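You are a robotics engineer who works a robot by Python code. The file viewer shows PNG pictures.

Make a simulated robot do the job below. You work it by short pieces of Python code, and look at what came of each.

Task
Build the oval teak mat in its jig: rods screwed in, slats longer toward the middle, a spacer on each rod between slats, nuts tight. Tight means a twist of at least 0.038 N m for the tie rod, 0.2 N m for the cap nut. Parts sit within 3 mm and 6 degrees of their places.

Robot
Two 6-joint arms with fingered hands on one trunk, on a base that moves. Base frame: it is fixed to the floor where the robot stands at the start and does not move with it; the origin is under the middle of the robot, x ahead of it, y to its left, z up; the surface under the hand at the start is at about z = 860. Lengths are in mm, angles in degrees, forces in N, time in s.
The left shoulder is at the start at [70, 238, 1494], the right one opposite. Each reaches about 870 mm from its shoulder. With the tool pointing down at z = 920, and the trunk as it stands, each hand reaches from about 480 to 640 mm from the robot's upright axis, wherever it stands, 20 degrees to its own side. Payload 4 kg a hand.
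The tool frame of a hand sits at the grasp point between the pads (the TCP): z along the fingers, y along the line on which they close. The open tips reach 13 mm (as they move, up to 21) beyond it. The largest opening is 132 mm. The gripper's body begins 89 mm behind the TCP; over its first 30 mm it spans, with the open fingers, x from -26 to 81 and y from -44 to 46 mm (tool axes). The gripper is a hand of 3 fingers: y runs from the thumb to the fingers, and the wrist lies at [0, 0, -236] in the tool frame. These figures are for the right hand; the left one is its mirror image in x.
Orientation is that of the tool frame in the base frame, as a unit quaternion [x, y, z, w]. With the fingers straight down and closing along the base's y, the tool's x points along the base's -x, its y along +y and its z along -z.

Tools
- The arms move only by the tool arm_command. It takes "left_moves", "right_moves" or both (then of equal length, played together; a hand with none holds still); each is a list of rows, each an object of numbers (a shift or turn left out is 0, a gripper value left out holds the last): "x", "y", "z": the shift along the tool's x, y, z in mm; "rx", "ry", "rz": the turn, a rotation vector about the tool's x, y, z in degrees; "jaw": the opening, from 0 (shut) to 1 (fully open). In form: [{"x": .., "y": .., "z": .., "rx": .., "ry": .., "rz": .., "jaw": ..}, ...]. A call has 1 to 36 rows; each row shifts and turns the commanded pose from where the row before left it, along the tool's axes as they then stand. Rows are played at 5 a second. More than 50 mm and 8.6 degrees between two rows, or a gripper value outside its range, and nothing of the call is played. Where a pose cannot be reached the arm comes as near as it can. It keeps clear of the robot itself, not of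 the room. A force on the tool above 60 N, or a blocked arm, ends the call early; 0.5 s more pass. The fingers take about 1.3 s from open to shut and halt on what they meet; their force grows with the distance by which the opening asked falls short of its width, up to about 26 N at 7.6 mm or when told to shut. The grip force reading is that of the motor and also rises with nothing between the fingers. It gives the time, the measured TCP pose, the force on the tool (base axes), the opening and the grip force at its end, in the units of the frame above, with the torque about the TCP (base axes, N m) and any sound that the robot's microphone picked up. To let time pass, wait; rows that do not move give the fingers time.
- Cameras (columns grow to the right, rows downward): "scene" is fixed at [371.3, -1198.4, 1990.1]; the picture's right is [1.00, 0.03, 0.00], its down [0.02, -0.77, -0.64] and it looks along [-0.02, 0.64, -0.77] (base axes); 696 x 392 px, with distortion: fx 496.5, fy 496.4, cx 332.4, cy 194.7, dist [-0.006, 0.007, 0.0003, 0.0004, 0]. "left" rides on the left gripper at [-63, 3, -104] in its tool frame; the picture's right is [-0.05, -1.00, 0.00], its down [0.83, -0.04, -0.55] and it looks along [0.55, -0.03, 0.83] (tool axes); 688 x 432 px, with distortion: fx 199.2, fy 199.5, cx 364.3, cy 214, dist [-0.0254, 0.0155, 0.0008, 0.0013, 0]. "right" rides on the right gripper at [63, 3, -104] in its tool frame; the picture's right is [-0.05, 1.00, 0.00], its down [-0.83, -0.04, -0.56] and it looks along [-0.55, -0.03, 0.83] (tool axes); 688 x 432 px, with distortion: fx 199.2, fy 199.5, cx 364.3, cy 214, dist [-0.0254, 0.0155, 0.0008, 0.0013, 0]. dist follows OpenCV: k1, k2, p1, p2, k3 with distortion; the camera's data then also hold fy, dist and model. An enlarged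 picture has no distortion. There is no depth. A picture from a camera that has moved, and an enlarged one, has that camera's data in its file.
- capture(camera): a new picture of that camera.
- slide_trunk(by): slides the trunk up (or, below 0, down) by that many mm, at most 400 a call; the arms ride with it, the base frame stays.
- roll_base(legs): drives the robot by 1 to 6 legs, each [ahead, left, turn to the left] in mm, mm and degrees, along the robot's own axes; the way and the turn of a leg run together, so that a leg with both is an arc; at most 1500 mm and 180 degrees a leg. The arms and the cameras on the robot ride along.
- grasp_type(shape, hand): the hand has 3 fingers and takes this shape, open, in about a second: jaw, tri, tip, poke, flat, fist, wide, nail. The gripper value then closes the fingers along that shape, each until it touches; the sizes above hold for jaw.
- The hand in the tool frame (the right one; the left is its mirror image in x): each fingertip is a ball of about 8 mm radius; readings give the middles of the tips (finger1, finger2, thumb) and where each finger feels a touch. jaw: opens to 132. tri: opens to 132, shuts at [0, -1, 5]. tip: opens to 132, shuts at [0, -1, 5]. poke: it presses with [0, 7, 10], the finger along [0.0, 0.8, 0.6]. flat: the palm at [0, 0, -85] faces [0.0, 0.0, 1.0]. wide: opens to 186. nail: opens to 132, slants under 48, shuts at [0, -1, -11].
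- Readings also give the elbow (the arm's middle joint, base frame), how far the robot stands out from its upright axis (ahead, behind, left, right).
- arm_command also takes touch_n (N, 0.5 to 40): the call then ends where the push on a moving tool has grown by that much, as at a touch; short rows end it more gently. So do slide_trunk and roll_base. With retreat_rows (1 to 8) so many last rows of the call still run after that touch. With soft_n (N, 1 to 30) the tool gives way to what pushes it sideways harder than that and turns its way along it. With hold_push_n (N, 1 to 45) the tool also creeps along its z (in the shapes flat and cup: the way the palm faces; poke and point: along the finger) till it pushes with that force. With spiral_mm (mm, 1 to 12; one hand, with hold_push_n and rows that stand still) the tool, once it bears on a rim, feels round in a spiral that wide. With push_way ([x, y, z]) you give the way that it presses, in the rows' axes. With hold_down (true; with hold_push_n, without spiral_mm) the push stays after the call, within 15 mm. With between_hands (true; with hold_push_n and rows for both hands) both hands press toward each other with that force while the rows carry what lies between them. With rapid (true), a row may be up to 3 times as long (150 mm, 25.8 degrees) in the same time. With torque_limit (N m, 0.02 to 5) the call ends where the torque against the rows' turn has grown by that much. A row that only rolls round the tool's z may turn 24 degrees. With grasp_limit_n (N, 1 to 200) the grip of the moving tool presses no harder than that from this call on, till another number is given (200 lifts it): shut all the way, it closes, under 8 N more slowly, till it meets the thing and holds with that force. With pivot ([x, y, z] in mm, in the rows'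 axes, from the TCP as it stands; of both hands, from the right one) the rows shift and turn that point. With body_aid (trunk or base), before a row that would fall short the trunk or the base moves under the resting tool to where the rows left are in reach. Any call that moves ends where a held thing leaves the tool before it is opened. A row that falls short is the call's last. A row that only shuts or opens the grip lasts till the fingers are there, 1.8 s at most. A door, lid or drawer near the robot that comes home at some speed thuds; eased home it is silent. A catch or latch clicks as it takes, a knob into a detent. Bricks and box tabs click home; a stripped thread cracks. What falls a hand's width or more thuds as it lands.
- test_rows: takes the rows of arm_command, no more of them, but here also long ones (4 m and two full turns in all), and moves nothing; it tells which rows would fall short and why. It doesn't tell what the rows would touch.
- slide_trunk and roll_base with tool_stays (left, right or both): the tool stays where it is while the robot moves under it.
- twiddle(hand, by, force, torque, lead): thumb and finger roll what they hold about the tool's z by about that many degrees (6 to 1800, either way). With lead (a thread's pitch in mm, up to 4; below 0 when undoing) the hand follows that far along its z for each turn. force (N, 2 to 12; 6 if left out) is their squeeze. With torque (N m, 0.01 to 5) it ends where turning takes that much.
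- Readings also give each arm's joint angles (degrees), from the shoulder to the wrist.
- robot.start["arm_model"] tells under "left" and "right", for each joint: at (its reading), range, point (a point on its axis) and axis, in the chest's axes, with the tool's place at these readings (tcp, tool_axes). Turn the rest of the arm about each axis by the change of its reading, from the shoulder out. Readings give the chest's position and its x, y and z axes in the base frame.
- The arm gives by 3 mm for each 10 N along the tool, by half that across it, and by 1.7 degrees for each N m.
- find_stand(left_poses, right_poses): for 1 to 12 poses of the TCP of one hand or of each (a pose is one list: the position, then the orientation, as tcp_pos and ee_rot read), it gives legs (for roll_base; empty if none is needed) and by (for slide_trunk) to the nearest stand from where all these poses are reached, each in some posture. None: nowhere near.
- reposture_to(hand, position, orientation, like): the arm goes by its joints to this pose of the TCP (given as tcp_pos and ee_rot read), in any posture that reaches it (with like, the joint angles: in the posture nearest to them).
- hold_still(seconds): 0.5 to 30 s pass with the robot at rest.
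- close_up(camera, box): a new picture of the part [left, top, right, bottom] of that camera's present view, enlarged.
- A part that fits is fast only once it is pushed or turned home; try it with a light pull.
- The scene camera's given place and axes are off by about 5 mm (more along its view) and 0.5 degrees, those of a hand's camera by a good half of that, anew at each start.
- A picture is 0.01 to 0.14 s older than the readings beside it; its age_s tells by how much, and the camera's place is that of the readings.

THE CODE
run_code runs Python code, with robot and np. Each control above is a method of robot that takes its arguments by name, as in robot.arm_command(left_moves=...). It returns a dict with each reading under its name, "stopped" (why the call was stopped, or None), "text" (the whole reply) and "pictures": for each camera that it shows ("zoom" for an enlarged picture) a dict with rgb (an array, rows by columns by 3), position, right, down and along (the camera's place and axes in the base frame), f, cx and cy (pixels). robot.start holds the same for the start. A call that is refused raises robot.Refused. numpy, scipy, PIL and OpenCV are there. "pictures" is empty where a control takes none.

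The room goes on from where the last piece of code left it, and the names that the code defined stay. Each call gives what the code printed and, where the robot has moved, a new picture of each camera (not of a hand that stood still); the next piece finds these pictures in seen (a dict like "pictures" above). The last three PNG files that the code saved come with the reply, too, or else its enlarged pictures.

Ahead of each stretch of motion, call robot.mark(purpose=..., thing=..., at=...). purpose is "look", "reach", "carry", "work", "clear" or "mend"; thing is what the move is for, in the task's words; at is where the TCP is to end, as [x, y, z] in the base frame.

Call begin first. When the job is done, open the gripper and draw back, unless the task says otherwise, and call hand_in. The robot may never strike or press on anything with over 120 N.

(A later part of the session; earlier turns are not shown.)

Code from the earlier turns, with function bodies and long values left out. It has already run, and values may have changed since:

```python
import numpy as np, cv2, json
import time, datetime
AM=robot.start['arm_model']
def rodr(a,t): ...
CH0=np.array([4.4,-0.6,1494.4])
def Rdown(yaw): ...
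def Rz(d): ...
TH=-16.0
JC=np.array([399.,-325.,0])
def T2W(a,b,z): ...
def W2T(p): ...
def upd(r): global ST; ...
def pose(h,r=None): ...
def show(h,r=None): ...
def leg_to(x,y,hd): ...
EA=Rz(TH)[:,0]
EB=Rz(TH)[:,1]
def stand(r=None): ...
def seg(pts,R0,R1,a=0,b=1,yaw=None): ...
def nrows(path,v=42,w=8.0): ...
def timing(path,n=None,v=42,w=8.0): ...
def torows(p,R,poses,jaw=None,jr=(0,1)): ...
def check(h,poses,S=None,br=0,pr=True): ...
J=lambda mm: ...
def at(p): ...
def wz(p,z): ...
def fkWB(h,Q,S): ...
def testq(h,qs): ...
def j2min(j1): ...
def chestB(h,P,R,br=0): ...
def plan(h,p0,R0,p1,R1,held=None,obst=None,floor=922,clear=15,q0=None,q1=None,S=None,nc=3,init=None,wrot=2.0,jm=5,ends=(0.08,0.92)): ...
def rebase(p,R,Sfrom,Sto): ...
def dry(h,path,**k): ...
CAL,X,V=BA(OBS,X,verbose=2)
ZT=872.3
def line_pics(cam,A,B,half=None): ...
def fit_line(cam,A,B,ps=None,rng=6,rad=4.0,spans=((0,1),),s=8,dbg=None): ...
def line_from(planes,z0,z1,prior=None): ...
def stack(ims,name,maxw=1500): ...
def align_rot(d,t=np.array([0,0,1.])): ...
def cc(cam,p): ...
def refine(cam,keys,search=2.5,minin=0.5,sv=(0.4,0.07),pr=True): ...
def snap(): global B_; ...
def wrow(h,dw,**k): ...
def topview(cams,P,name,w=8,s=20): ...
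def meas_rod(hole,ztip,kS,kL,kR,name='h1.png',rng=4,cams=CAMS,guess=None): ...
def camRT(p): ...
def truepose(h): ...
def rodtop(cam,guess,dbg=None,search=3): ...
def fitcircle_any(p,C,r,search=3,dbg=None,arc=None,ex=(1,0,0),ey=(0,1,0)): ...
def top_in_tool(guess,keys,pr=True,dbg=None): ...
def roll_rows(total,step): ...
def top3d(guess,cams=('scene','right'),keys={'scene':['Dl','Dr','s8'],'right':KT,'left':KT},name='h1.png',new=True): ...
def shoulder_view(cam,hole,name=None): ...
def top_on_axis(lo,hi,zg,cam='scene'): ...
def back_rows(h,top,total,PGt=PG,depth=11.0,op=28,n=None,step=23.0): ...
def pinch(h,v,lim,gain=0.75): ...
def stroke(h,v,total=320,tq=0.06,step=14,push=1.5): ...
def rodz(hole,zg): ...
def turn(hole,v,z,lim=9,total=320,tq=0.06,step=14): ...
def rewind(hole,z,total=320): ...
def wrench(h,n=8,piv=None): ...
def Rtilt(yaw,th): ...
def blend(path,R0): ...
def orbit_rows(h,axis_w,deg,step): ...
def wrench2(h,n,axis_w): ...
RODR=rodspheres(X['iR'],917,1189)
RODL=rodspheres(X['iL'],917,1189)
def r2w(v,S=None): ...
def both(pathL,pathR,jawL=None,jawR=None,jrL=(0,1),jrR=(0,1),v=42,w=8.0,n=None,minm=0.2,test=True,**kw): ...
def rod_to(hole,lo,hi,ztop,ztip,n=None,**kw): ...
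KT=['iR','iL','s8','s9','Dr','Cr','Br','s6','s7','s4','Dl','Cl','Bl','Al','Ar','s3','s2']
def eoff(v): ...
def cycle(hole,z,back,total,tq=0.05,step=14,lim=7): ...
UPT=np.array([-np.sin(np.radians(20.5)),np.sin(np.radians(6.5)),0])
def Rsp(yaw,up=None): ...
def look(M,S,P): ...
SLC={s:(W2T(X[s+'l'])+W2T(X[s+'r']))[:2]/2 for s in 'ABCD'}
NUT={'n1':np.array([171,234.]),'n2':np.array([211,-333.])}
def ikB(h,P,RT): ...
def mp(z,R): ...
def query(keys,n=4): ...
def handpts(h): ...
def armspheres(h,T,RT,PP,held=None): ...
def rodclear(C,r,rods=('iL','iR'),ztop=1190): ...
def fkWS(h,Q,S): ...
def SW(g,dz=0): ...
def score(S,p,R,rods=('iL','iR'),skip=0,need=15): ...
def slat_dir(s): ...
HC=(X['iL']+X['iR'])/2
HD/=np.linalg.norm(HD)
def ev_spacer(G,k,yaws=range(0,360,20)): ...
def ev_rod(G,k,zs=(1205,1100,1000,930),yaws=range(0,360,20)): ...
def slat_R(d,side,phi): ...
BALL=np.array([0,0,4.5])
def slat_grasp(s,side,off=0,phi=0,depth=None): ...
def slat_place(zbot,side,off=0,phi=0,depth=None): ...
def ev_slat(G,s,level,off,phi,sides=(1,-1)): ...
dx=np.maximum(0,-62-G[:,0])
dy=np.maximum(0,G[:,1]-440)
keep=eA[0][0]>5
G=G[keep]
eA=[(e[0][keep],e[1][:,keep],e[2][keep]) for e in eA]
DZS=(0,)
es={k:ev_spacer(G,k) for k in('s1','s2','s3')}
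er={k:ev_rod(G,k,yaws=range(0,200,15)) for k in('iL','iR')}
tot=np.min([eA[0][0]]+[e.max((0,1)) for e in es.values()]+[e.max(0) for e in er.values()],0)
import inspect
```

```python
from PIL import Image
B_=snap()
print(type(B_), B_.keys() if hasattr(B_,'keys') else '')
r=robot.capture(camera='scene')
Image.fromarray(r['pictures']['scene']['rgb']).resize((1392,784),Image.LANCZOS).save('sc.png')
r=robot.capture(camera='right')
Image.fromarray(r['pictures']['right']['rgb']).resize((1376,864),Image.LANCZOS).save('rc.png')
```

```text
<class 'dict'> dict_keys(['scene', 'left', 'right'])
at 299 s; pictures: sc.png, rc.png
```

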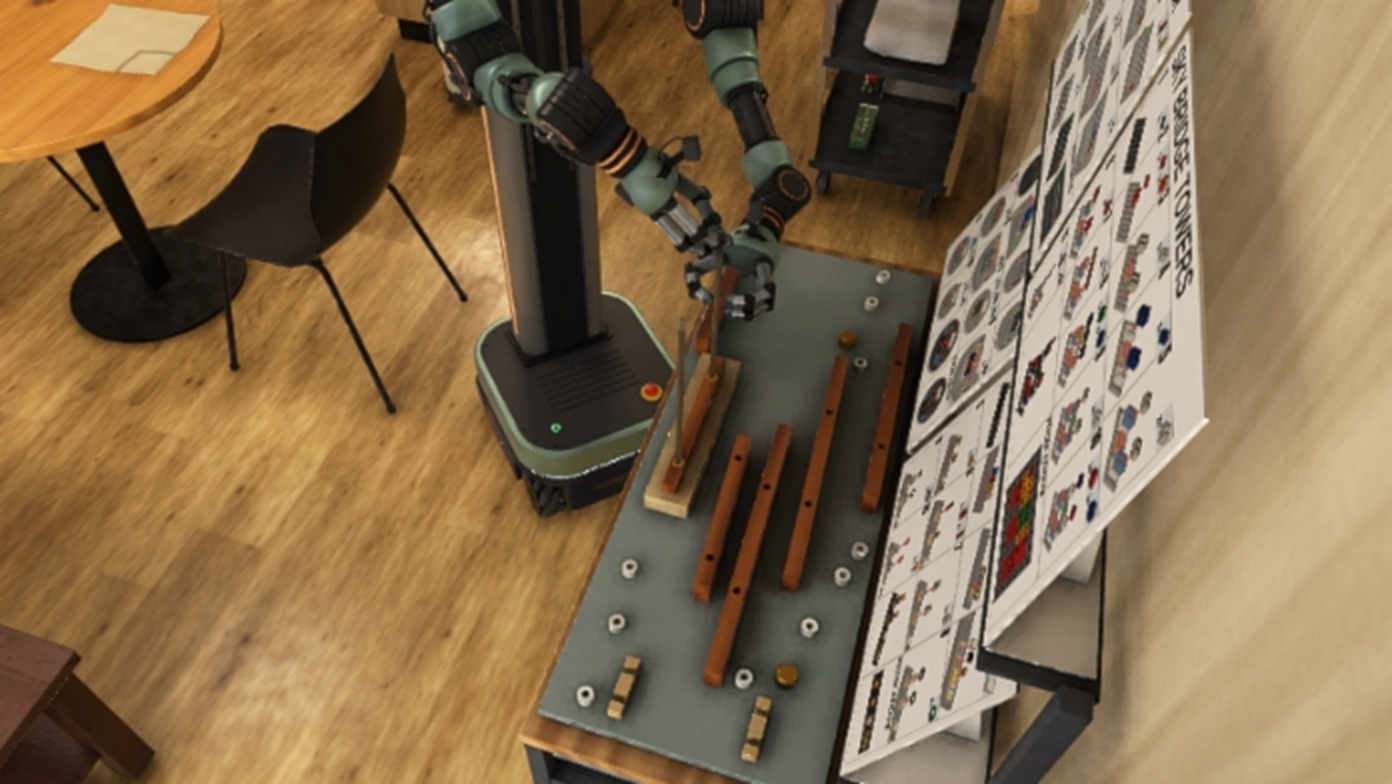

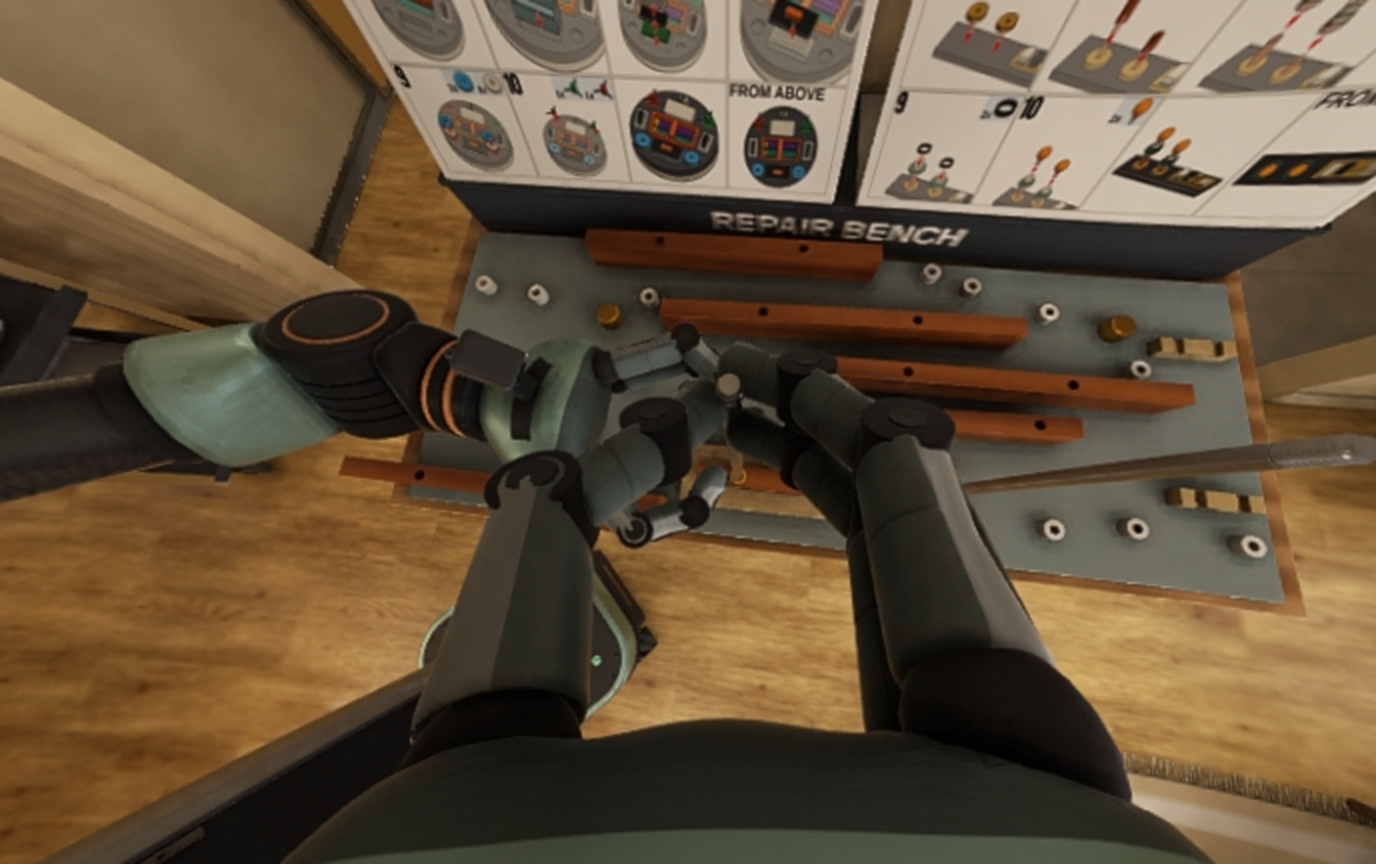

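```python
import linecache
def src(n):
    f=globals()[n]
    try:
        fn=f.__code__.co_filename; L=linecache.getlines(fn); i=f.__code__.co_firstlineno-1
        out=[L[i]]; i+=1
        while i<len(L) and (L[i].startswith(' ') or L[i].strip()==''): out.append(L[i]); i+=1
        return fn+': '+''.join(out)
    except Exception as e: return n+' ERR '+str(e)
for n in ['go','Rsp','Rtilt','Rdown','ikW','evalS','seg','jseg','cat','blend','torows','check','both','wrow','SW','score','ev_slat','ev_spacer','ev_rod','slat_dir','slat_R','slat_grasp','slat_place','handpts','armspheres','refine','truepose','cc','zc','snap','fkWB','fkWS','rodclear']:
    print(src(n)[:1500])
```

```text
yaw):  # yaw of the tool's x axis in the horizontal plane
    c,s=np.cos(np.radians(yaw)),np.sin(np.radians(yaw)); x=np.array([c,s,0]); z=np.array([0,0,-1.]); return np.column_stack([x,np.cross(z,x),z])

code21: def ikW(h,p,R,S=None,br=0):
    S=stand() if S is None else S; q,m=evalS(h,S,p,R)[br]; return q[0],m[0]

code13: def evalS(h,S,p,R):
    """S: N x 4 (x,y,heading,trunk dz) world; returns Q, margin"""
    S=np.atleast_2d(np.asarray(S,float)); Rb=rodrB([0,0,1],np.radians(-S[:,2]))
    P=np.einsum('nij,nj->ni',Rb,np.asarray(p,float)-np.c_[S[:,0],S[:,1],S[:,3]])-CH0
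    return ikB(h,P,Rb@R)

code21: def seg(pts,R0,R1,a=0,b=1,yaw=None):
    """Bezier through control pts; turn between u=a..b; yaw: total turn about the vertical, given explicitly"""
    P=bez(pts,UU); w=np.clip((UU-a)/(b-a),0,1) if (a,b)==(0,1) else sm(UU,a,b)
    if yaw is None: d=rv(R0.T@R1); RR=[R0@Rv(d*t) for t in w]
    else: d=rv((Rz(yaw)@R0).T@R1); RR=[Rz(yaw*t)@R0@Rv(d*t) for t in w]
    return P,np.array(RR)

code21: def jseg(h,p0,R0,p1,R1,q0=None,q1=None,via=(),S=None):
    q0=ikW(h,p0,R0,S)[0] if q0 is None else q0; q1=ikW(h,p1,R1,S)[0] if q1 is None else q1
    Q=bez([q0,*via,q1],UU); PR=[fkW(h,q,S) for q in Q]; P=np.array([a for a,b in PR]); RR=np.array([b for a,b in PR])
    P=P+np.outer(1-UU,p0-P[0])+np.outer(UU,p1-P[-1]); e0=rv(RR[0].T@R0); e1=rv(RR[-1].T@R1)
    return P,np.array([R@Rv(e0*(1-u)+e1*u) for R,u in zip(RR,UU)])

code21: def cat(*segs): return np.concatenate([s[0] for s in segs]),np.concatenate([s[1] for s in segs])

code75: def blend(path,R0):
    P,RR=path; e=rv(RR[0].T@R0); return P,np.array([R@Rv(e*(1-u)) for R,u in zip(RR,np.linspace(0,1,len(RR)))])

code21: def torows(p,R,poses,jaw=None,jr=(0,1)):
    rows=[]; n=len(poses)
    for i,(p2,R2) in enumerate(poses):
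        d=R.T@(p2-p); w=rv(R.T@R2); row={k:round(float(x),3) for k,x in zip(('x','y','z','rx','ry','rz'),np.r_[d,w])}
        if jaw is not None:
            t=np.clip(((i+1)/n-jr[0])/(jr[1]-jr[0]),0,1)
            if t>0: row['jaw']=round(float(jaw[0]+(jaw[1]-jaw[0])*t),4)
        rows.append(row); p,R=p2,R2
    return rows

code21: def check(h,poses,S=None,br=0,pr=True):
    S=stand() if S is None else S; Rb=Rz(-S[2])
    q,m=ikB(h,np.array([Rb@(p-[S[0],S[1],S[3]])-CH0 for p,R in poses]),np.array([Rb@R for p,R in poses]))[br]
    if pr: print(h,len(poses),'rows; min margin %.1f at %d'%(m.min(),m.argmin()),q[m.argmin()].round(),'max joint step',np.abs(np.diff(q,axis=0)).max().round(1) if len(q)>1 else 0,'end',q[-1].round())
    return q,m

code80: def both(pathL,pathR,jawL=None,jawR=None,jrL=(0,1),jrR=(0,1),v=42,w=8.0,n=None,minm=0.2,test=True,**kw):
    n=n or max(nrows(pathL,v,w),nrows(pathR,v,w)); assert n<=36,n; rows={}; ends={}
    for h,pa,jw,jr in(('left',pathL,jawL,jrL),('right',pathR,jawR,jrR)):
        p,R=pose(h); ps=timing(pa,n,v,w); q,m=check(h,ps); assert m.min()>minm,m.round(1); ends[h]=ps[-1]
        rows[h+'_moves']=torows(p,R,ps,None if jw is None else (J(jw[0]),J(jw[1])),jr)
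    if test:
        t=robot.test_rows(**rows)['text']; assert t.startswith('every'),t
    r=upd(robot.arm_command(**rows,**kw))
    for h in ends:
        show(h); p2,R2=pose(h); print('   err',(Rz(-TH)@(p2-ends[h][0])).round(1),(Rz(-TH)@rv(R2@ends[h][1].T)).round(2))

code47: def wrow(h,dw,**k):
    p,R=pose(h); d=R.T@np.asarray(dw,float); return dict(x=round(float(d[0]),3),y=round(float(d[1]),3),z=round(float(d[2]),3),**k)

code96: def SW(g,dz=0): 
    g=np.atleast_2d(g); return np.c_[(np.c_[g[:,:2],np.zeros(len(g))]@Rz(TH).T+JC)[:,:2],g[:,2]+TH,np.zeros(len(g))+dz]

code96: def score(S,p,R,rods=('iL','iR'),skip=0,need=15):
    q,m=evalS('right',S,p,R)[0]; C,r=armspheres('right',*fkWS('right',q,S)); cl=rodclear(C,r,rods)[:,skip:].min(1)
    return np.minimum(m,(cl-need)/2+5),q,cl

code100: def ev_slat(G,s,level,off,phi,sides=(1,-1)):
    out=[]
    for side in sides:
        pk=np.array([score(SW(G,dz),*slat_grasp(s,side,off,phi))[0] for dz in DZS])
        pl=np.min([score(SW(G),*slat_place(z,side,off,phi),need=0)[0] for z in np.linspace(1197,916.7+52*level-40,4)],0)
        out.append((np.minimum(pk.max(0),pl),pk,pl))
    return out

code96: def ev_spacer(G,k,yaws=range(0,360,20)):
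    return np.array([[score(SW(G,dz),wz(X[k],885),Rsp(y))[0] for y in yaws] for dz in DZS[::1]])

code96: def ev_rod(G,k,zs=(1205,1100,1000,930),yaws=range(0,360,20)):
    o='iL' if k=='iR' else 'iR'
    return np.min([[score(SW(G),wz(X[k],z),Rsp(y),rods=(o,))[0] for y in yaws] for z in zs],0)

code96: def slat_dir(s):
    if s=='E': return EB
    d=X[s+'l']-X[s+'r']; return d/np.linalg.norm(d)

code100: def slat_R(d,side,phi):
    """tool x along side*d; the wrist leans toward the bench front (-a) by phi"""
    x=d*side; return rodr(d,np.radians(-phi))@Rdown(np.degrees(np.arctan2(x[1],x[0])))

code100: def slat_grasp(s,side,off=0,phi=0,depth=None):
    depth=depth or 10+abs(phi)/6; d=slat_dir(s); R=slat_R(d,side,phi); return wz(T2W(*SLC[s],0)-d*side*off,ZT+40-depth)-R@BALL,R

code100: def slat_place(zbot,side,off=0,phi=0,depth=None):
    depth=depth or 10+abs(phi)/6; R=slat_R(HD,side,phi); return wz(HC-HD*side*off,zbot+40-depth)-R@BALL,R

code96: def handpts(h):
    s=1 if h=='right' else -1
    return np.array([[0,0,2,12],[12,36,-15,14],[-12,36,-15,14],[0,-36,-15,12],[12,48,-42,14],[-12,48,-42,14],[0,-48,-42,14],[12,40,-70,13],[-12,40,-70,13],[0,-40,-70,13],
       [0,21,-110,27],[0,-21,-110,27],[s*67,3,-108,19],[s*45,0,-108,13],[-s*34,0,-107,13],[0,0,-145,32],[0,0,-175,32],[0,0,-200,32]],float)

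code96: def armspheres(h,T,RT,PP,held=None):
    hp=handpts(h); hp=hp if held is None else np.vstack([hp,held])
    C=T[:,None]+np.einsum('nij,kj->nki',RT,hp[:,:3]); r=hp[:,3]
    W=PP[:,4]; fa=PP[:,3]-W; fa/=np.linalg.norm(fa,axis=1,keepdims=True); ax=np.cross(fa,RT[:,:,2]); ax/=np.linalg.norm(ax,axis=1,keepdims=True)+1e-9
    C2=np.stack([W+18*ax,W-18*ax,W+60*fa,W+110*fa,W+160*fa,W+215*fa,(PP[:,3]+PP[:,2])/2,PP[:,2],PP[:,2]*0.67+PP[:,1]*0.33,PP[:,2]*0.33+PP[:,1]*0.67],1)
    return np.concatenate([C,C2],1),np.r_[r,[38,38,44,36,36,44,50,58,50,50]]

code46: def refine(cam,keys,search=2.5,minin=0.5,sv=(0.4,0.07),pr=True):
    VC[cam]=np.zeros(6); ps=zoomset(cam,B_[cam],keys)
    o=observe(cam,'tmp',ps,keys,X,search,None,cor=lambda p:cc(cam,p),minin=minin)
    if not o: print(cam,'no features'); return
    def f(d):
        r=[]
        for a in o:
            D=CAL[cam]+d; pc=Rv(-D[3:])@(np.linalg.solve(a['Rc'],X[a['key']]-a['pos'])-D[:3]); r+=list((pc[:2]/pc[2]-a['xy'])*pc[2]/0.1)
        return np.r_[r,d[:3]/sv[0],d[3:]/sv[1]]
    s=least_squares(f,np.zeros(6),loss='soft_l1',f_scale=2); VC[cam]=s.x
    if pr: print(cam,[(a['key'],(Rz(-TH)@(a['C']-X[a['key']]))[:2].round(1).tolist()) for a in o],'->',s.x.round(2),'res',np.abs(s.fun[:-6]).max().round(1))

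code54: def truepose(h):
    p,R=pose(h); c0,R0_=camRT(corr(B_[h],CAL[h])); c1_,R1_=camRT(cc(h,B_[h])); D=R1_@np.linalg.inv(R0_)
    return D@(p-c0)+c1_,Rot.from_matrix(D@R).as_matrix()

code46: def cc(cam,p): return corr(p,CAL[cam]+VC[cam])

code34: def zc(cam,P,half=None): return cc(cam,zoomat(cam,cc(cam,B_[cam]),P,half or (58 if cam=='scene' else 57)))

code46: def snap():
    global B_
    for c in CAMS: VC[c]=np.zeros(6)
    B_={c:robot.capture(camera=c)['pictures'][c] for c in CAMS}; return B_

code37: def fkWB(h,Q,S):
    m=AM[h]; R,t,PP,AX=fkB(h,Q); T=R@np.array(m['tcp'])+t; RT=R@np.array(m['tool_axes']).T; Rb=Rz(S[2]); o=np.array([S[0],S[1],S[3]])
    return (T+CH0)@Rb.T+o,Rb@RT,(PP+CH0)@Rb.T+o

code96: def fkWS(h,Q,S):
    m=AM[h]; R,t,PP,AX=fkB(h,Q); T=R@np.array(m['tcp'])+t; RT=R@np.array(m['tool_axes']).T; Rb=rodrB([0,0,1],np.radians(S[:,2])); o=S[:,[0,1,3]]
    return np.einsum('nij,nj->ni',Rb,T+CH0)+o,Rb@RT,np.einsum('nij,nkj->nki',Rb,PP+CH0)+o[:,None]

code96: def rodclear(C,r,rods=('iL','iR'),ztop=1190):
    d=[]
    for k in rods:
        dz=np.maximum(0,C[...,2]-ztop); d.append(np.sqrt(((C[...,:2]-X[k][:2])**2).sum(-1)+dz**2)-r-4)
    return np.min(d,0)
at 299 s; pictures: none, as the robot has not moved
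```

```python
for n in ['go','Rsp','Rtilt','Rhor','J','leg_to','stand','timing','dry','zoomat','fitcircle','fitcircle_any','observe','measure','tview','plane_view','axis_view','fit_line','line_from','wrench2','tri2','other_spheres']:
    print(src(n)[:1500])
print(UPT,BALL,DZS,CH0,HC,HD)
```

```text
np.sin(th)[:,None]*ey
    if search>0:
        g=np.arange(-search,search+.01,0.4); A,B=np.meshgrid(g,g); CC=C+A.reshape(-1,1)*ex+B.reshape(-1,1)*ey
        a,ok1=sample(p,CC[:,None]+(r*1.18)*U[None,::2]); b,_=sample(p,CC[:,None]+(r*0.8)*U[None,::2])
        d=sign*(feat(kind,a)-feat(kind,b))*ok1; sc=np.sign(d)*np.sqrt(np.abs(d)); sc=sc.mean(1); C=CC[np.argmax(sc)]
    for it,w in enumerate((0.35,0.2,0.15)):
        rr=np.linspace(r*(1-w)-.2,r*(1+w)+.2,61); v,ok=sample(p,C+rr[None,:,None]*U[:,None]); f=v[...,1] if kind=='ins' else v[...,0] if kind=='hole' else v.mean(-1)
        gr=sign*gaussian_filter1d(f,3,axis=1,order=1,mode='nearest'); k=gr[:,2:-2].argmax(1)+2; pk=gr[np.arange(72),k]
        good=ok.all(1)&(pk>0.25*np.percentile(pk,75)); 
        if good.sum()<15: return None
        x=(rr[k]*np.cos(th))[good]; y=(rr[k]*np.sin(th))[good]
        s=least_squares(lambda z:np.hypot(x-z[0],y-z[1])-z[2],[0,0,r],loss='cauchy',f_scale=0.08)
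        C=C+s.x[0]*ex+s.x[1]*ey; r=s.x[2]; inl=(np.abs(s.fun)<0.2).sum()/72
    if dbg is not None:
        w=max(11,r*1.6); s_=55/w; im=plane_view([p],C,ex,ey,-w,w,-w,w,s_,0)[:109,:109].cop
code54: def fitcircle_any(p,C,r,search=3,dbg=None,arc=None,ex=(1,0,0),ey=(0,1,0)):
    """circle by colour-gradient magnitude, any polarity"""
    C=np.asarray(C,float); ex=np.asarray(ex,float); ey=np.asarray(ey,float); s=16; w=r+search+2; im=plane_view([p],C,ex,ey,-w,w,-w,w,s,0); f=cv2.GaussianBlur(im.astype('f4'),(0,0),1.5)
    gx=np.gradient(f,axis=1); gy=np.gradient(f,axis=0); th=np.linspace(0,2*np.pi,90,endpoint=False)
    if arc is not None: th=th[arc(th)]
    co,si=np.cos(th),np.sin(th)
    def sc(x,y,rr):
        u=(x+rr*co+w)*s-.5; v=(y+rr*si+w)*s-.5
        d=np.stack([map_coordinates(gx[...,k],[v,u],order=1)*co+map_coordinates(gy[...,k],[v,u],order=1)*si for k in range(3)],-1)
        return np.sqrt(np.linalg.norm(d,axis=1)).mean()
    g=np.arange(-search,search+.01,0.2); b=max((sc(x,y,r),x,y) for x in g for y in g); z0=np.array([b[1],b[2],r])
    z=minimize(lambda z:-sc(*z),z0,method='Nelder-Mead',options=dict(xatol=.005,initial_simplex=z0+np.vstack([np.zeros(3),0.08*np.eye(3)]))).x
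    if dbg is not None:
        im=im.copy()
        for t in th[::3]: cv2.circle(im,(int((z[0]+z[2]*np.cos(t)+w)*s),int((z[1]+z[2]*np.sin(t)+w)*s)),0,(0,255,0),-1)
        dbg.append(cv2.resize(im,(256,256)) if im.shape[0]!=256 else im)
    return C+z[0]*ex+z[1]*ey,z[2],sc(*z)

code17: def observe(cam,view,ps,keys,Fg,search=7,dbg=None,cor=None,minin=0.55):
    out=[]
    for k in keys:
        ps2=[cor(p) for p in ps] if cor else ps
        p=pick(ps2,Fg[k])
        if p is None: continue
        o=fitcircle(p,Fg[k],4.9,kindof(k),search,dbg=dbg)
        if o is None: continue
        C,r_,inl=o
        if dbg is not None: cv2.putText(dbg[-1],'%s %.1f %.2f'%(k,r_,inl),(1,10),0,0.35,(0,255,255),1)
        if inl<minin or abs(r_-4.9)>0.8: continue
        d=C-p['position']; Rc=np.column_stack([p['right'],p['down'],p['along']]); dc=np.linalg.solve(Rc,d); 
        p0=[a for a,b in zip(ps,ps2) if b is p][0]
        out.append(dict(cam=cam,view=view,key=k,xy=dc[:2]/dc[2],pos=p0['position'],Rc=np.column_stack([p0['right'],p0['down'],p0['along']]),rang=r_/dc[2],C=C))
    return out

code26: def measure(cam,base,guess,kind='hole',r=5.2,search=6,dbg=None):
    p=cc(cam,zoomat(cam,cc(cam,base),guess,57 if cam!='scene' else 58)); o=fitcircle(p,guess,r,kind,search,dbg=dbg); return o

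code16: def tview(ps,z,a0,a1,b0,b1,s,step=50):
    # table frame, up=+a, left=+b ; labels are -b , -a
    return plane_view(ps,T2W(0,0,z),-EB,-EA,-b1,-b0,-a1,-a0,s,step)

code10: def plane_view(ps,O,ex,ey,a0,a1,b0,b1,s,step=50):
    # columns along ex (a0..a1), rows along ey (b0..b1)
    A,B=np.meshgrid(a0+(np.arange(int((a1-a0)*s))+.5)/s,b0+(np.arange(int((b1-b0)*s))+.5)/s)
    P=np.asarray(O,float)+A[...,None]*np.asarray(ex,float)+B[...,None]*np.asarray(ey,float)
    out=np.zeros(A.shape+(3,),np.uint8); best=np.full(A.shape,-1.)
    for p in ps:
        uv,dz=proj(p,P); h,w=p['rgb'].shape[:2]
        m=np.minimum(np.minimum(uv[...,0],w-1-uv[...,0]),np.minimum(uv[...,1],h-1-uv[...,1]))
        m=np.where(dz>0,m,-1); sc=np.where(m>=0,m+p['f'],-1)
        im=cv2.remap(np.ascontiguousarray(p['rgb']),uv[...,0].astype('f4'),uv[...,1].astype('f4'),cv2.INTER_CUBIC)
        k=(sc>best)&(m>=0); out[k]=im[k]; best[k]=sc[k]
    if step:
        for a in np.arange(np.ceil(a0/step)*step,a1,step):
            c=int((a-a0)*s)
            if c<out.shape[1]: out[::6,c]=(0,255,255); cv2.putText(out,'%g'%a,(c+2,12),0,0.4,(255,255,0),1)
        for b in np.arange(np.ceil(b0/step)*step,b1,step):
            r=int((b-b0)*s)
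            if r<out.shape[0]: out[r,::6]=(0,255,255); cv2.putText(out,'%g'%b,(2,r-2),0,0.4,(255,255,0),1)
    return out

code34: def axis_view(cam,P,ax,l0,l1,w=10,s=10,step=5,ps=None):
    """plane through P containing direction ax, facing the camera; columns along ax"""
    ax=np.asarray(ax,float); ax=ax/np.linalg.norm(ax); ps=ps or [zc(cam,P+ax*(l0+l1)/2)]
    d=P-ps[0]['position']; n=np.cross(d,ax); n/=np.linalg.norm(n)
    return plane_view(ps,P,ax,n,l0,l1,-w,w,s,step),n

code44: def fit_line(cam,A,B,ps=None,rng=6,rad=4.0,spans=((0,1),),s=8,dbg=None):
    """returns plane (camera centre, normal) that holds the rod's axis"""
    ps=ps or line_pics(cam,A,B); L=np.linalg.norm(B-A); ax=(B-A)/L; c=ps[0]['position']; n=np.cross(A-c,ax); n/=np.linalg.norm(n)
    w=rng+rad+3; im=plane_view(ps,A,ax,n,-15,L+15,-w,w,s,0); f=cv2.GaussianBlur(im.astype('f4'),(0,0),sigmaX=4,sigmaY=1.0)
    valid=cv2.erode((im.sum(-1)>0).astype('u1'),np.ones((9,9),'u1'))
    g=np.sqrt(np.linalg.norm(np.gradient(f,axis=0),axis=-1))*valid
    ls=np.concatenate([np.arange(a*L,b*L,1.0) for a,b in spans]); cols=(ls+15)*s-.5; t=ls/L
    def sc(o0,o1,r):
        o=o0+(o1-o0)*t; return (map_coordinates(g,[(o+r+w)*s-.5,cols],order=1)+map_coordinates(g,[(o-r+w)*s-.5,cols],order=1)).mean()
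    gs=np.arange(-rng,rng+.01,0.25); best=max((sc(a,b,rad),a,b) for a in gs for b in gs)
    z=minimize(lambda z:-sc(*z),[best[1],best[2],rad],method='Nelder-Mead',options=dict(xatol=.01,initial_simplex=np.array([best[1],best[2],rad])+np.vstack([np.zeros(3),0.12*np.eye(3)]))).x
    A2=A+n*z[0]; B2=B+n*z[1]; n2=np.cross(A2-c,B2-A2); n2/=np.linalg.norm(n2)
    if dbg is not None:
        im=gam(im,0.7)
        for l in np.arange(0,L,2.5):
            for sg in(-1,1):
                rr=int((z[0]+(z[1]-z[0])*l/L+sg*z[2]+w)*s)
                if 0<=rr<im.shape[0]: im[rr,int((l+15)*s):int((l+15)*s)+3]=(0,255,0)
        for l in np.arange(-10,L+15,5): im[:8 if l%10 else 16,min(im.shape[1]-1,int((l+15)*s))]
code44: def line_from(planes,z0,z1,prior=None):
    out=[]
    for i,z in enumerate((z0,z1)):
        A=np.array([n[:2]/np.linalg.norm(n[:2]) for c,n in planes]); b=np.array([(n@c-n[2]*z)/np.linalg.norm(n[:2]) for c,n in planes])
        x=np.linalg.lstsq(A,b,rcond=None)[0]; out.append(np.r_[x,z])
        if len(planes)>2: print('res',(A@x-b).round(2))
    return out

code77: def wrench2(h,n,axis_w):
    Fs=[];Ms=[]
    for i in range(n):
        r=upd(robot.hold_still(seconds=0.5)); Fs.append(r[h+'_mean force']); Ms.append(r[h+'_moment'])
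    F_=np.mean(Fs,0); M_=np.mean(Ms,0); p,R=pose(h); Mz=M_[2]-np.cross((axis_w-p)/1000,F_)[2]
    print('F',F_.round(2),'M',M_.round(3),'Mz %.3f +- %.3f'%(Mz,np.std(np.array(Ms)[:,2],ddof=1)/np.sqrt(n))); return Mz

code6: def tri2(list_cp):
    A=np.zeros((3,3));b=np.zeros(3);ds=[]
    for c,P in list_cp:
        d=P-c; d=d/np.linalg.norm(d); M=np.eye(3)-np.outer(d,d); A+=M;b+=M@c; ds.append((c,d))
    X=np.linalg.solve(A,b); return X,[np.linalg.norm(np.cross(d,X-c)) for c,d in ds]

code37: def other_spheres(h,S=None):
    S=stand() if S is None else S; T,RT,PP=fkWB(h,qnow(h)[None],S); C,r=armspheres(h,T,RT,PP); return np.c_[C[0],r]

[-0.35020738  0.11320321 -0.92980634] [0.  0.  4.5] (0,) [   4.4   -0.6 1494.4] [ 396.68843547 -338.01721262  916.69213443] [0.27390392 0.96175705 0.00014389]
at 299 s; pictures: none, as the robot has not moved
```

```python
for n in ['go','Rsp','Rtilt','Rhor','J','leg_to','stand','timing','dry','zoomat','zoom','show','upd','corr','proj','onz','orbit_rows','roll_rows','back_rows']:
    print(src(n)[:1100])
print(AM['right'])
```

```text
code26: def go(h,path,jaw=None,jr=(0,1),n=None,v=42,w=8.0,br=0,extra=None,minm=1.5,dry=False,**kw):
    p,R=pose(h); ps=timing(path,n,v,w); q,m=check(h,ps,br=br)
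    assert len(ps)+len(extra or [])<=36,len(ps)
    assert m.min()>minm,m.round(1)
    rows=torows(p,R,ps,None if jaw is None else (J(ST[h+'_opening']) if not isinstance(jaw,tuple) else J(jaw[0]),J(jaw) if not isinstance(jaw,tuple) else J(jaw[1])),jr)+(extra or [])
    if dry: return rows
    r=upd(robot.arm_command(**{h+'_moves':rows},**kw)); show(h); p2,R2=pose(h)
    print('   err',(Rz(-TH)@(p2-ps[-1][0])).round(1),(Rz(-TH)@rv(R2@ps[-1][1].T)).round(2)); return r

code94: def Rsp(yaw,up=None):
    """leaning grip; tool x points (horizontally) along yaw, the wrist leans that way"""
    up=UPT if up is None else up
    ex=np.array([1.,0,0]); ex=ex-up*(ex@up); ex/=np.linalg.norm(ex); ey=np.cross(up,ex)
    return Rz(yaw)@np.array([ex,ey,up])

code72: def Rtilt(yaw,th):
    """fingers lean th degrees from straight down toward the heading yaw; tool x points up and along yaw"""
    d=np.array([np.cos(np.radians(yaw)),np.sin(np.radians(yaw)),0]); c,s=np.cos(np.radians(th)),np.sin(np.radians(th))
    z=d*s+[0,0,-c]; x=d*c+[0,0,s]; return np.column_stack([x,np.cross(z,x),z])

code13: def Rhor(yaw,up,pitch=0): # tool z horizontal along yaw; up=+1: tool x up
    z=np.array([np.cos(np.radians(yaw)),np.sin(np.radians(yaw)),0]); x=np.array([0,0,up*1.]); return np.column_stack([x,np.cross(z,x),z])

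code26: J=lambda mm: float(np.clip(mm/132.,0,1))

code15: def leg_to(x,y,hd):
    x0,y0,h0=ST['robot x, y, heading']; th=np.radians(hd-h0)
    d=Rz(-h0)@np.array([x-x0,y-y0,0])
    if abs(th)>1e-6: d=Rz(-np.degrees(th)/2)@d*(th/2)/np.sin(th/2)
    return [round(float(d[0]),1),round(float(d[1]),1),round(float(hd-h0),2)]

code21: def stand(r=None):
    r=r or ST; x,y,hd=r['robot x, y, heading']; return np.array([x,y,hd,r['chest position'][2]-1494.4])

code21: def timing(path,n=None,v=42,w=8.0):
    c=cost(path,v,w); n=n or nrows(path,v,w); k=np.arange(n); wt=np.minimum(1,np.minimum((k+1)/2.5,(n-k)/3.0)); s=np.cumsum(wt)/wt.sum()*c[-1]
    P,RR=path; idx=np.interp(s,c,np.arange(len(c))); i=np.minimum(idx.astype(int),len(c)-2); f=idx-i
    return [(P[a]*(1-b)+P[a+1]*b,RR[a]@Rv(rv(RR[a].T@RR[a+1])*b)) for a,b in zip(i,f)]

code42: def dry(h,path,**k):
    p,R=pose(h); t=robot.test_rows(**{h+'_moves':torows(p,R,timing(path,**k))})['text'].split('\n')[0]; print(t); return t.startswith('every')

code10: def zoomat(cam,p0,P,half,name=None):
    uv,_=proj(p0,P); h,w=p0['rgb'].shape[:2]; hh=half*h/w
    u=float(np.clip(uv[0],half,w-half)); v=float(np.clip(uv[1],hh,h-hh))
    return zoom(cam,[max(0,u-half),max(0,v-hh),min(w,u+half),min(h,v+hh)],name)

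code2: def zoom(cam,box,name=None):
    r=robot.close_up(camera=cam,box=box); p=r['pictures']['zoom']
    if name: Image.fromarray(p['rgb']).save(name)
    return p

code15: def show(h,r=None):
    r=r or ST; p,R=pose(h,r)
    print(h,'t',r['clock'],'stop:',r['stopped'],'p',p,'T',W2T(p).round(1),'z',R[:,2].round(3),'x',R[:,0].round(3),'\n   F',r[h+'_force'],'M',r[h+'_moment'],'open',r[h+'_opening'],'grip',r[h+'_grasp_force'],'tips',r[h+'_fingertips'],'q',r[h+'_joint angles'])
    ex={k:v for k,v in r.items() if k not in robot.start and k!='pictures'}
    if ex: print('   ',ex)

code15: def upd(r):
    global ST
    ST=r; LOG.append({k:v for k,v in r.items() if k not in('pictures',)}); return r

code18: def corr(p,d):
    q=dict(p); Rc=np.column_stack([p['right'],p['down'],p['along']]); q['position']=p['position']+Rc@d[:3]
    R2=Rc@Rot.from_rotvec(np.radians(d[3:])).as_matrix(); q['right'],q['down'],q['along']=R2.T; return q

code4: def proj(p,P):
    P=np.asarray(P,float); d=P-p['position']
    x=d@p['right']; y=d@p['down']; z=d@p['along']
    xn=x/z; yn=y/z
    if 'dist' in p and p['dist'] is not None:
        k1,k2,p1,p2,k3=p['dist']; r2=xn*xn+yn*yn
        s=1+k1*r2+k2*r2*r2+k3*r2**3
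        xn,yn=xn*s+2*p1*xn*yn+p2*(r2+2*xn*xn), yn*s+p1*(r2+2*yn*yn)+2*p2*xn*yn
    u=p['f']*xn+p['cx']; v=p.get('fy',p['f'])*yn+p['cy']
    return np.stack([u,v],-1), z

code4: def onz(p,u,v,z):
    d=ray(p,u,v); t=(z-p['position'][2])/d[2]; return p['position']+t*d

code77: def orbit_rows(h,axis_w,deg,step):
    pt,Rt=truepose(h); n=int(np.ceil(abs(deg)/step)); ps=[(axis_w+Rz(deg*(i+1)/n)@(pt-axis_w),Rz(deg*(i+1)/n)@Rt) for i in range(n)]
    return torows(pt,Rt,ps)

code57: def roll_rows(total,step):
    n=int(np.ceil(abs(total)/step+0.8)); w=np.ones(n); w[0]=w[-1]=0.6; w*=total/w.sum(); return [{'rz':round(float(a),3)} for a in w]

code60: def back_rows(h,top,total,PGt=PG,depth=11.0,op=28,n=None,step=23.0):
    pt,Rt=truepose(h); R1=Rz(total)@Rdown(np.degrees(np.arctan2(Rt[1,0],Rt[0,0]))); p1=wz(top,top[2]-depth)-R1@PGt
    n=n or int(np.ceil(abs(total)/step+0.8)); w=np.ones(n); w[0]=w[-1]=0.6; u=np.cumsum(w)/w.sum()
    ps=[(pt+(p1-pt)*a,Rz(total*a)@Rt) for a in u]
    rows=torows(pt,Rt,ps)
    for r_ in rows: r_['rx']=r_['ry']=0.0
    return rows

{'at': [8.52, 58.78, 0.0, 81.28, 57.97, -93.87, -97.49], 'range': [[-66.0, 170.0], [-23.0, 147.0], [0.0, 0.0], [2.0, 144.0], [-164.0, 164.0], [-115.0, 115.0], [-172.0, 172.0]], 'point': [[66.5, -166.3, 0.8], [66.5, -236.1, 0.8], [74.0, -318.4, -48.4], [121.1, -510.4, -158.6], [218.8, -548.7, -167.3], [430.9, -576.5, -152.0], [431.1, -576.6, -207.0]], 'axis': [[0.0, -1.0, 0.0011], [-0.9886, -0.0002, -0.1505], [0.0, 0.0, 0.0], [-0.1287, -0.5175, 0.846], [0.989, -0.1295, 0.0712], [-0.1299, -0.9915, 0.0007], [0.0036, -0.0011, -1.0]], 'slides': [False, False, False, False, False, False, False], 'tcp': [431.8, -576.8, -388.3], 'tool_axes': [[-1.0, -0.0005, -0.0036], [-0.0005, 1.0, -0.0011], [0.0036, -0.0011, -1.0]]}
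at 299 s; pictures: none, as the robot has not moved
```

```python
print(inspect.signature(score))
def baseclear(G):
    # distance from base (rounded square half 235, corner r 90) to bench rectangle a>-75, -495<b<455
    G=np.atleast_2d(G); pts=np.r_[np.c_[np.full(40,-75.),np.linspace(-495,455,40)],np.c_[np.linspace(-75,400,20),np.full(20,455.)],np.c_[np.linspace(-75,400,20),np.full(20,-495.)]]
    d=pts[None]-G[:,None,:2]; c,s=np.cos(np.radians(G[:,2]))[:,None],np.sin(np.radians(G[:,2]))[:,None]
    x=np.abs(d[...,0]*c+d[...,1]*s)-175; y=np.abs(-d[...,0]*s+d[...,1]*c)-175
    return (np.hypot(np.maximum(x,0),np.maximum(y,0))+np.minimum(np.maximum(x,y),0)-60).min(1)
aa,bb,pp=np.meshgrid(np.arange(-460,-180,20),np.arange(500,800,20),np.arange(-50,11,5),indexing='ij'); Gc=np.c_[aa.ravel(),bb.ravel(),pp.ravel()].astype(float)
Gc=Gc[baseclear(Gc)>45]; print(len(Gc))
t0=time.time()
plT=np.min([score(SW(Gc),*slat_place(z,1,12,18),need=0)[0] for z in np.linspace(1197,929,4)],0)
k=plT>3; Gc=Gc[k]; plT=plT[k]; print(len(Gc))
plV=np.min([score(SW(Gc),*slat_place(z,1,14,0),need=0)[0] for z in np.linspace(1197,929,4)],0)
pkA=np.array([score(SW(Gc,dz),*slat_grasp('A',1,12,18))[0] for dz in (0,-100,-150,-200,-250,-300)])
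k=pkA.max(0)>2; Gc=Gc[k]; plT=plT[k]; plV=plV[k]; pkA=pkA[:,k]; print(len(Gc),time.time()-t0)
es={s:ev_spacer(Gc,s)[0] for s in('s1','s2','s3')}; er={s:ev_rod(Gc,s) for s in('iL','iR')}
tot=np.min([plT,pkA.max(0)]+[e.max(0) for e in es.values()]+[e.max(0) for e in er.values()],0)
for i in np.argsort(-tot)[:25]: print(Gc[i],'clr %.0f'%baseclear(Gc[i])[0],'T %.1f V %.1f'%(plT[i],plV[i]),pkA[:,i].round(),[(s,round(e[:,i].max(),1),20*int(e[:,i].argmax())) for s,e in {**es,**er}.items()])
```

```text
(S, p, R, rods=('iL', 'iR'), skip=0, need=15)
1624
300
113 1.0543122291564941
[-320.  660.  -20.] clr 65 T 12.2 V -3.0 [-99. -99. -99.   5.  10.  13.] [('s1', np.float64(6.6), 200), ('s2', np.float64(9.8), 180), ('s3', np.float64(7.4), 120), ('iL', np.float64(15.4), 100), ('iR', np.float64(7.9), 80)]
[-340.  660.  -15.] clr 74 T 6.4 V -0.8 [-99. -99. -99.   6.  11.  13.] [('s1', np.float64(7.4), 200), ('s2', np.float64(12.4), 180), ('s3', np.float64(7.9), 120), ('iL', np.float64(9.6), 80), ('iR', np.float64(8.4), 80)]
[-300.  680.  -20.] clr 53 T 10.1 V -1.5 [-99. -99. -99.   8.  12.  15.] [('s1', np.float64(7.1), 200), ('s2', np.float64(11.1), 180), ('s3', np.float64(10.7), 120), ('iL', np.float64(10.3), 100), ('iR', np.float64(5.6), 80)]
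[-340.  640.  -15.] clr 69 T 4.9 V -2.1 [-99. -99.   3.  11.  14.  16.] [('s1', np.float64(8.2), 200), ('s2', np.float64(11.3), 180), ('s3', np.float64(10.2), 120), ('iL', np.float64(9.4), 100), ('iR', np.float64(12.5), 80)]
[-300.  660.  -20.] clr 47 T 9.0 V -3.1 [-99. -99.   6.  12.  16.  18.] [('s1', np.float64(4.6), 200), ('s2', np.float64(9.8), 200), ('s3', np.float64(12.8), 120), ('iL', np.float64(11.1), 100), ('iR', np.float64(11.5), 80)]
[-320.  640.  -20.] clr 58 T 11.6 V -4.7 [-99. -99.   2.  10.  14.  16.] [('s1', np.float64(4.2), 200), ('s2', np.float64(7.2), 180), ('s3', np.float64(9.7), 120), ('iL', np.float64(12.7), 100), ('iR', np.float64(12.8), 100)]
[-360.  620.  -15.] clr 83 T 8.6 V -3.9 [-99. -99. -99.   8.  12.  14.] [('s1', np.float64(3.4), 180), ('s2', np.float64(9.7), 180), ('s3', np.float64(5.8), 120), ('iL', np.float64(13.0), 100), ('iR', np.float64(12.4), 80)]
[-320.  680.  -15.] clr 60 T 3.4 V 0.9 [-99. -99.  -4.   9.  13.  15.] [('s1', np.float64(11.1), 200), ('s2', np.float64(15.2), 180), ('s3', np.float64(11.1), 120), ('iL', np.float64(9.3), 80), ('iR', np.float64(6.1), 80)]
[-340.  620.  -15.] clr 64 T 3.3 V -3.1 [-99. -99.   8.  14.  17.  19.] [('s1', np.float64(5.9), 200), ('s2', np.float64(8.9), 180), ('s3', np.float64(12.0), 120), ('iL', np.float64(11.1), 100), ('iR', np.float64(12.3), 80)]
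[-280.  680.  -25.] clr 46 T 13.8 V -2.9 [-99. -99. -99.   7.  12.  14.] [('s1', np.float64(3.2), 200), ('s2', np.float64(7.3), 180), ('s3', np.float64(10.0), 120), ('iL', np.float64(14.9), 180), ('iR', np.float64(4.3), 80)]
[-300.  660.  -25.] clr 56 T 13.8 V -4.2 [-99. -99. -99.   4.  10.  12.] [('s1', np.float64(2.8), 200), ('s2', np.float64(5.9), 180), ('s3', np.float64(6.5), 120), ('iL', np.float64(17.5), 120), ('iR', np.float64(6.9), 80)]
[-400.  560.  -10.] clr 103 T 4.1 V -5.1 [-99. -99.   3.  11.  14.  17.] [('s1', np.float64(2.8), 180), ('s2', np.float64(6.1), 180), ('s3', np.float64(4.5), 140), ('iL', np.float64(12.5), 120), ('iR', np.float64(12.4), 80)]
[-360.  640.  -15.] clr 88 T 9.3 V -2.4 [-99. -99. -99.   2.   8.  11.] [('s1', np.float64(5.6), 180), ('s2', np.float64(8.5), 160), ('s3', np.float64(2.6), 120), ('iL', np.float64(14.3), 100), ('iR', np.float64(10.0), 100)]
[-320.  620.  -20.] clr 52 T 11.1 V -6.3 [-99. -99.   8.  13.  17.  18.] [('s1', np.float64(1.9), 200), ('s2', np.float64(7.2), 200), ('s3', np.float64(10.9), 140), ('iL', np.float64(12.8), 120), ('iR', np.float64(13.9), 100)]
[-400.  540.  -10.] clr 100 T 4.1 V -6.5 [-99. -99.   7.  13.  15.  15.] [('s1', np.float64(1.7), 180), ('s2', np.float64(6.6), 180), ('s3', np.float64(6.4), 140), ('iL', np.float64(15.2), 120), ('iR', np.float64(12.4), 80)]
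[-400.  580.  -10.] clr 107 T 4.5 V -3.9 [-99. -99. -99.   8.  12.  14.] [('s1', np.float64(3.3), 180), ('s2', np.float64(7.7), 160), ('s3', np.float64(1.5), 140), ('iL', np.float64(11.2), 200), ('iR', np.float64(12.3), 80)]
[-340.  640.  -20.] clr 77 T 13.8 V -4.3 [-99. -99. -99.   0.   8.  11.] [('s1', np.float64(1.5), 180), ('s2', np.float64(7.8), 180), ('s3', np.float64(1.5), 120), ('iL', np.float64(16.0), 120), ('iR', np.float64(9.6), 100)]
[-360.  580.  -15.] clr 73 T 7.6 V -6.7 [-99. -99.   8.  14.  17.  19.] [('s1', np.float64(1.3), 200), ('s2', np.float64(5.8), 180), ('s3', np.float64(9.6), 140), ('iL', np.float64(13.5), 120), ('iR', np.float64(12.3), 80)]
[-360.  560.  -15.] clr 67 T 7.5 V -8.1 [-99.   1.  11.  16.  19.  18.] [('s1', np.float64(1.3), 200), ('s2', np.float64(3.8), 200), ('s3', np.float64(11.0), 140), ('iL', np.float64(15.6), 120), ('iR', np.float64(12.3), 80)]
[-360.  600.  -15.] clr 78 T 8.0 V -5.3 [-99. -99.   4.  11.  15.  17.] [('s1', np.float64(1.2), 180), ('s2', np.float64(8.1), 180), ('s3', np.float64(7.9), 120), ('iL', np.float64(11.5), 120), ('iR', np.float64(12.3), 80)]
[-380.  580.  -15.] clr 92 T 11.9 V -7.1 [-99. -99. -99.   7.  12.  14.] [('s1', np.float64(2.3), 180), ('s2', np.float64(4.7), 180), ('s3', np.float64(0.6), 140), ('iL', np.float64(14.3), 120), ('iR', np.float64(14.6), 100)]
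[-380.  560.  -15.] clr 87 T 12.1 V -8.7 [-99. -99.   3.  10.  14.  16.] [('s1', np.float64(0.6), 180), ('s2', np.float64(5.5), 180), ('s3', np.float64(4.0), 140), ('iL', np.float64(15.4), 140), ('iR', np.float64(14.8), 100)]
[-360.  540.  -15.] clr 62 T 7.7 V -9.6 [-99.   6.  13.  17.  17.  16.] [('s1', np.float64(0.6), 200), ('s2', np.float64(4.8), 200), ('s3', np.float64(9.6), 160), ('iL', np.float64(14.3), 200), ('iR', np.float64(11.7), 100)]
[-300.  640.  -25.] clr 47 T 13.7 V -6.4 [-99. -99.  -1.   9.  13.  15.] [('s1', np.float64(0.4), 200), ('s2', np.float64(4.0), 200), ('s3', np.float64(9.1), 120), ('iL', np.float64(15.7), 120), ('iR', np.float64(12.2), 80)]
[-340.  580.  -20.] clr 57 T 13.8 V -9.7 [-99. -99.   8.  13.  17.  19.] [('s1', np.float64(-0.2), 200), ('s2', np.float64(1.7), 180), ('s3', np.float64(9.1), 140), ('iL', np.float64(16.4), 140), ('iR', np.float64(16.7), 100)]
at 299 s; pictures: none, as the robot has not moved
```

```python
pR,RR_=pose('right'); pL,RL=pose('left')
G1=np.array([-322.,652,-18.5]); S1=SW(G1)[0]; print(S1,baseclear(G1), leg_to(*S1[:3]))
pathR=seg([pR,pR-RR_[:,2]*120],RR_,RR_)
pathL=seg([pL,pL-RL[:,2]*330],RL,RL)
n=max(nrows(pathL),nrows(pathR)); print(n)
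qL,mL=check('left',timing(pathL,n)); qR,mR=check('right',timing(pathR,n))
S0=stand()
def sweep(S0,S1,qs,nst=12,held=None):
    leg=np.array(leg_to(*S1[:3])); out=[]
    for t in np.linspace(0,1,nst):
        th=leg[2]*t; d=np.array([leg[0],leg[1],0])*t
        if abs(th)>1e-6: d=Rz(th/2)@d*np.sin(np.radians(th)/2)/(np.radians(th)/2)
        S=np.r_[S0[:2]+(Rz(S0[2])@d)[:2],S0[2]+th,S0[3]]; g=np.r_[W2T(np.r_[S[:2],0])[:2],S[2]-TH]; row=[g.round(),round(baseclear(g)[0])]
        for h,q in qs.items():
            C,r=armspheres(h,*fkWB(h,q[None],S),held if h=='right' else None); CT=(C[0]-JC)@Rz(TH)
            row+=[h,round(rodclear(C,r).min()),round((285+np.maximum(0,C[0][:,2]-950)*0.2-CT[:,0]-r).min()),CT[0].round()]
        print(*row)
sweep(S0,S1,{'left':qL[-1],'right':qR[-1]})
```

```text
[269.1892899  390.49785432 -34.5          0.        ] [61.74496015] [52.9, 135.1, 26.9]
10
left 10 rows; min margin 2.9 at 0 [ 25.  -8.  42.  99. -48. -28.] max joint step 10.4 end [-16.  27.  87. 127. -54. -20.]
right 10 rows; min margin 4.8 at 0 [ 31.  -8.  84.  28. -84.  43.] max joint step 2.8 end [ 30.   2. 102.  38. -98.  53.]
[-437.  566.  -45.] 99 left 308 200 [  41.  389. 1077.] right 95 421 [ -87.   54. 1257.]
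[-425.  572.  -43.] 101 left 337 183 [  60.  415. 1077.] right 71 387 [ -53.   74. 1257.]
[-414.  578.  -41.] 102 left 367 167 [  78.  442. 1077.] right 60 353 [ -21.   97. 1257.]
[-402.  584.  -38.] 102 left 397 152 [  95.  469. 1077.] right 53 319 [  11.  120. 1257.]
[-391.  591.  -36.] 101 left 428 138 [ 111.  497. 1077.] right 68 287 [  42.  145. 1257.]
[-380.  598.  -33.] 99 left 460 125 [ 125.  526. 1077.] right 94 256 [  71.  172. 1257.]
[-369.  606.  -31.] 95 left 492 114 [ 138.  556. 1077.] right 122 226 [ 100.  199. 1257.]
[-359.  615.  -28.] 91 left 524 105 [ 150.  586. 1077.] right 153 198 [ 127.  228. 1257.]
[-349.  623.  -26.] 85 left 555 96 [ 161.  616. 1077.] right 178 170 [ 153.  258. 1257.]
[-340.  633.  -23.] 78 left 586 89 [ 170.  647. 1077.] right 195 144 [ 177.  289. 1257.]
[-331.  642.  -21.] 71 left 616 84 [ 178.  679. 1077.] right 204 120 [ 201.  321. 1257.]
[-322.  652.  -18.] 62 left 647 79 [ 185.  710. 1077.] right 214 96 [ 223.  353. 1257.]
at 299 s; pictures: none, as the robot has not moved
```

```python
robot.mark(purpose='clear',thing='tie rod',at=at(pR-RR_[:,2]*120))
rowsR=[{'jaw':J(24)}]+torows(pR,RR_,timing(pathR,n)); rowsL=[{}]+torows(pL,RL,timing(pathL,n))
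t=robot.test_rows(left_moves=rowsL,right_moves=rowsR)['text']; print(t[:200])
r=upd(robot.arm_command(left_moves=rowsL,right_moves=rowsR)); show('right'); show('left')
assert r['stopped'] is None
robot.mark(purpose='reach',thing='spacer',at=at(wz(X['s1'],885)))
r=upd(robot.roll_base(legs=[leg_to(*S1[:3])])); print(r['stopped'],stand()); show('right'); show('left')
```

```text
every row is in reach
left fingertips at the last pose, as now bent (base frame): [[568.0, 40.0, 1091.0], [568.0, 41.0, 1067.0], [534.0, 56.0, 1079.0]]
right fingertips at the last pose, as now bent (
right t 302.9 stop: None p [ 328.3 -249.  1258.1] T [ -88.9   53.6 1258.1] z [ 0.713 -0.094 -0.694] x [ 0.688 -0.094  0.72 ] 
   F [0.6, 0.2, 0.1] M [-0.02, -0.01, 0.02] open 23.3 grip 0.1 tips [[11.0, 19.9, 6.2], [-12.0, 20.2, 4.5], [0.5, -21.1, 4.1]] q [29.5, 2.7, 0.0, 103.3, 38.8, -98.6, 53.8]
    {"left joints allow a turn about the tool's z of": [150.0, -190.0], "right joints allow a turn about the tool's z of": [110.0, -220.0]}
left t 302.9 stop: None p [ 549.    37.2 1076.7] T [  44.4  389.5 1076.7] z [-0.392 -0.918 -0.056] x [ 0.024  0.051 -0.998] 
   F [0.6, -0.1, -0.1] M [0.0, 0.0, -0.01] open 19.6 grip 0.1 tips [[-12.3, 18.1, -10.6], [12.4, 17.9, -11.1], [0.1, -18.6, -12.1]] q [-15.6, 27.1, 0.0, 88.1, 126.5, -53.4, -19.5]
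    {"left joints allow a turn about the tool's z of": [150.0, -190.0], "right joints allow a turn about the tool's z of": [110.0, -220.0]}
None [269.3 390.7 -34.1  -0.9]
right t 305.3 stop: None p [ 713.3  -43.3 1258.3] T [ 224.5  357.4 1258.3] z [ 0.679  0.241 -0.693] x [0.654 0.229 0.721] 
   F [-0.7, 0.7, -0.7] M [-0.05, 0.01, -0.01] open 23.3 grip 0.0 tips [[11.0, 19.9, 6.2], [-12.0, 20.2, 4.5], [0.5, -21.1, 4.1]] q [29.5, 2.8, 0.0, 103.4, 38.8, -98.7, 53.9]
left t 305.3 stop: None p [ 775.7  311.5 1078.3] T [ 186.7  715.7 1078.3] z [ 0.074 -0.996 -0.056] x [-0.002  0.056 -0.998] 
   F [0.6, -0.4, 0.5] M [0.0, -0.02, 0.0] open 19.6 grip 0.1 tips [[-12.3, 18.1, -10.6], [12.4, 17.9, -11.1], [0.1, -18.6, -12.1]] q [-15.7, 27.1, 0.0, 88.2, 126.5, -53.4, -19.5]
at 305 s; pictures: scene, right, left
```

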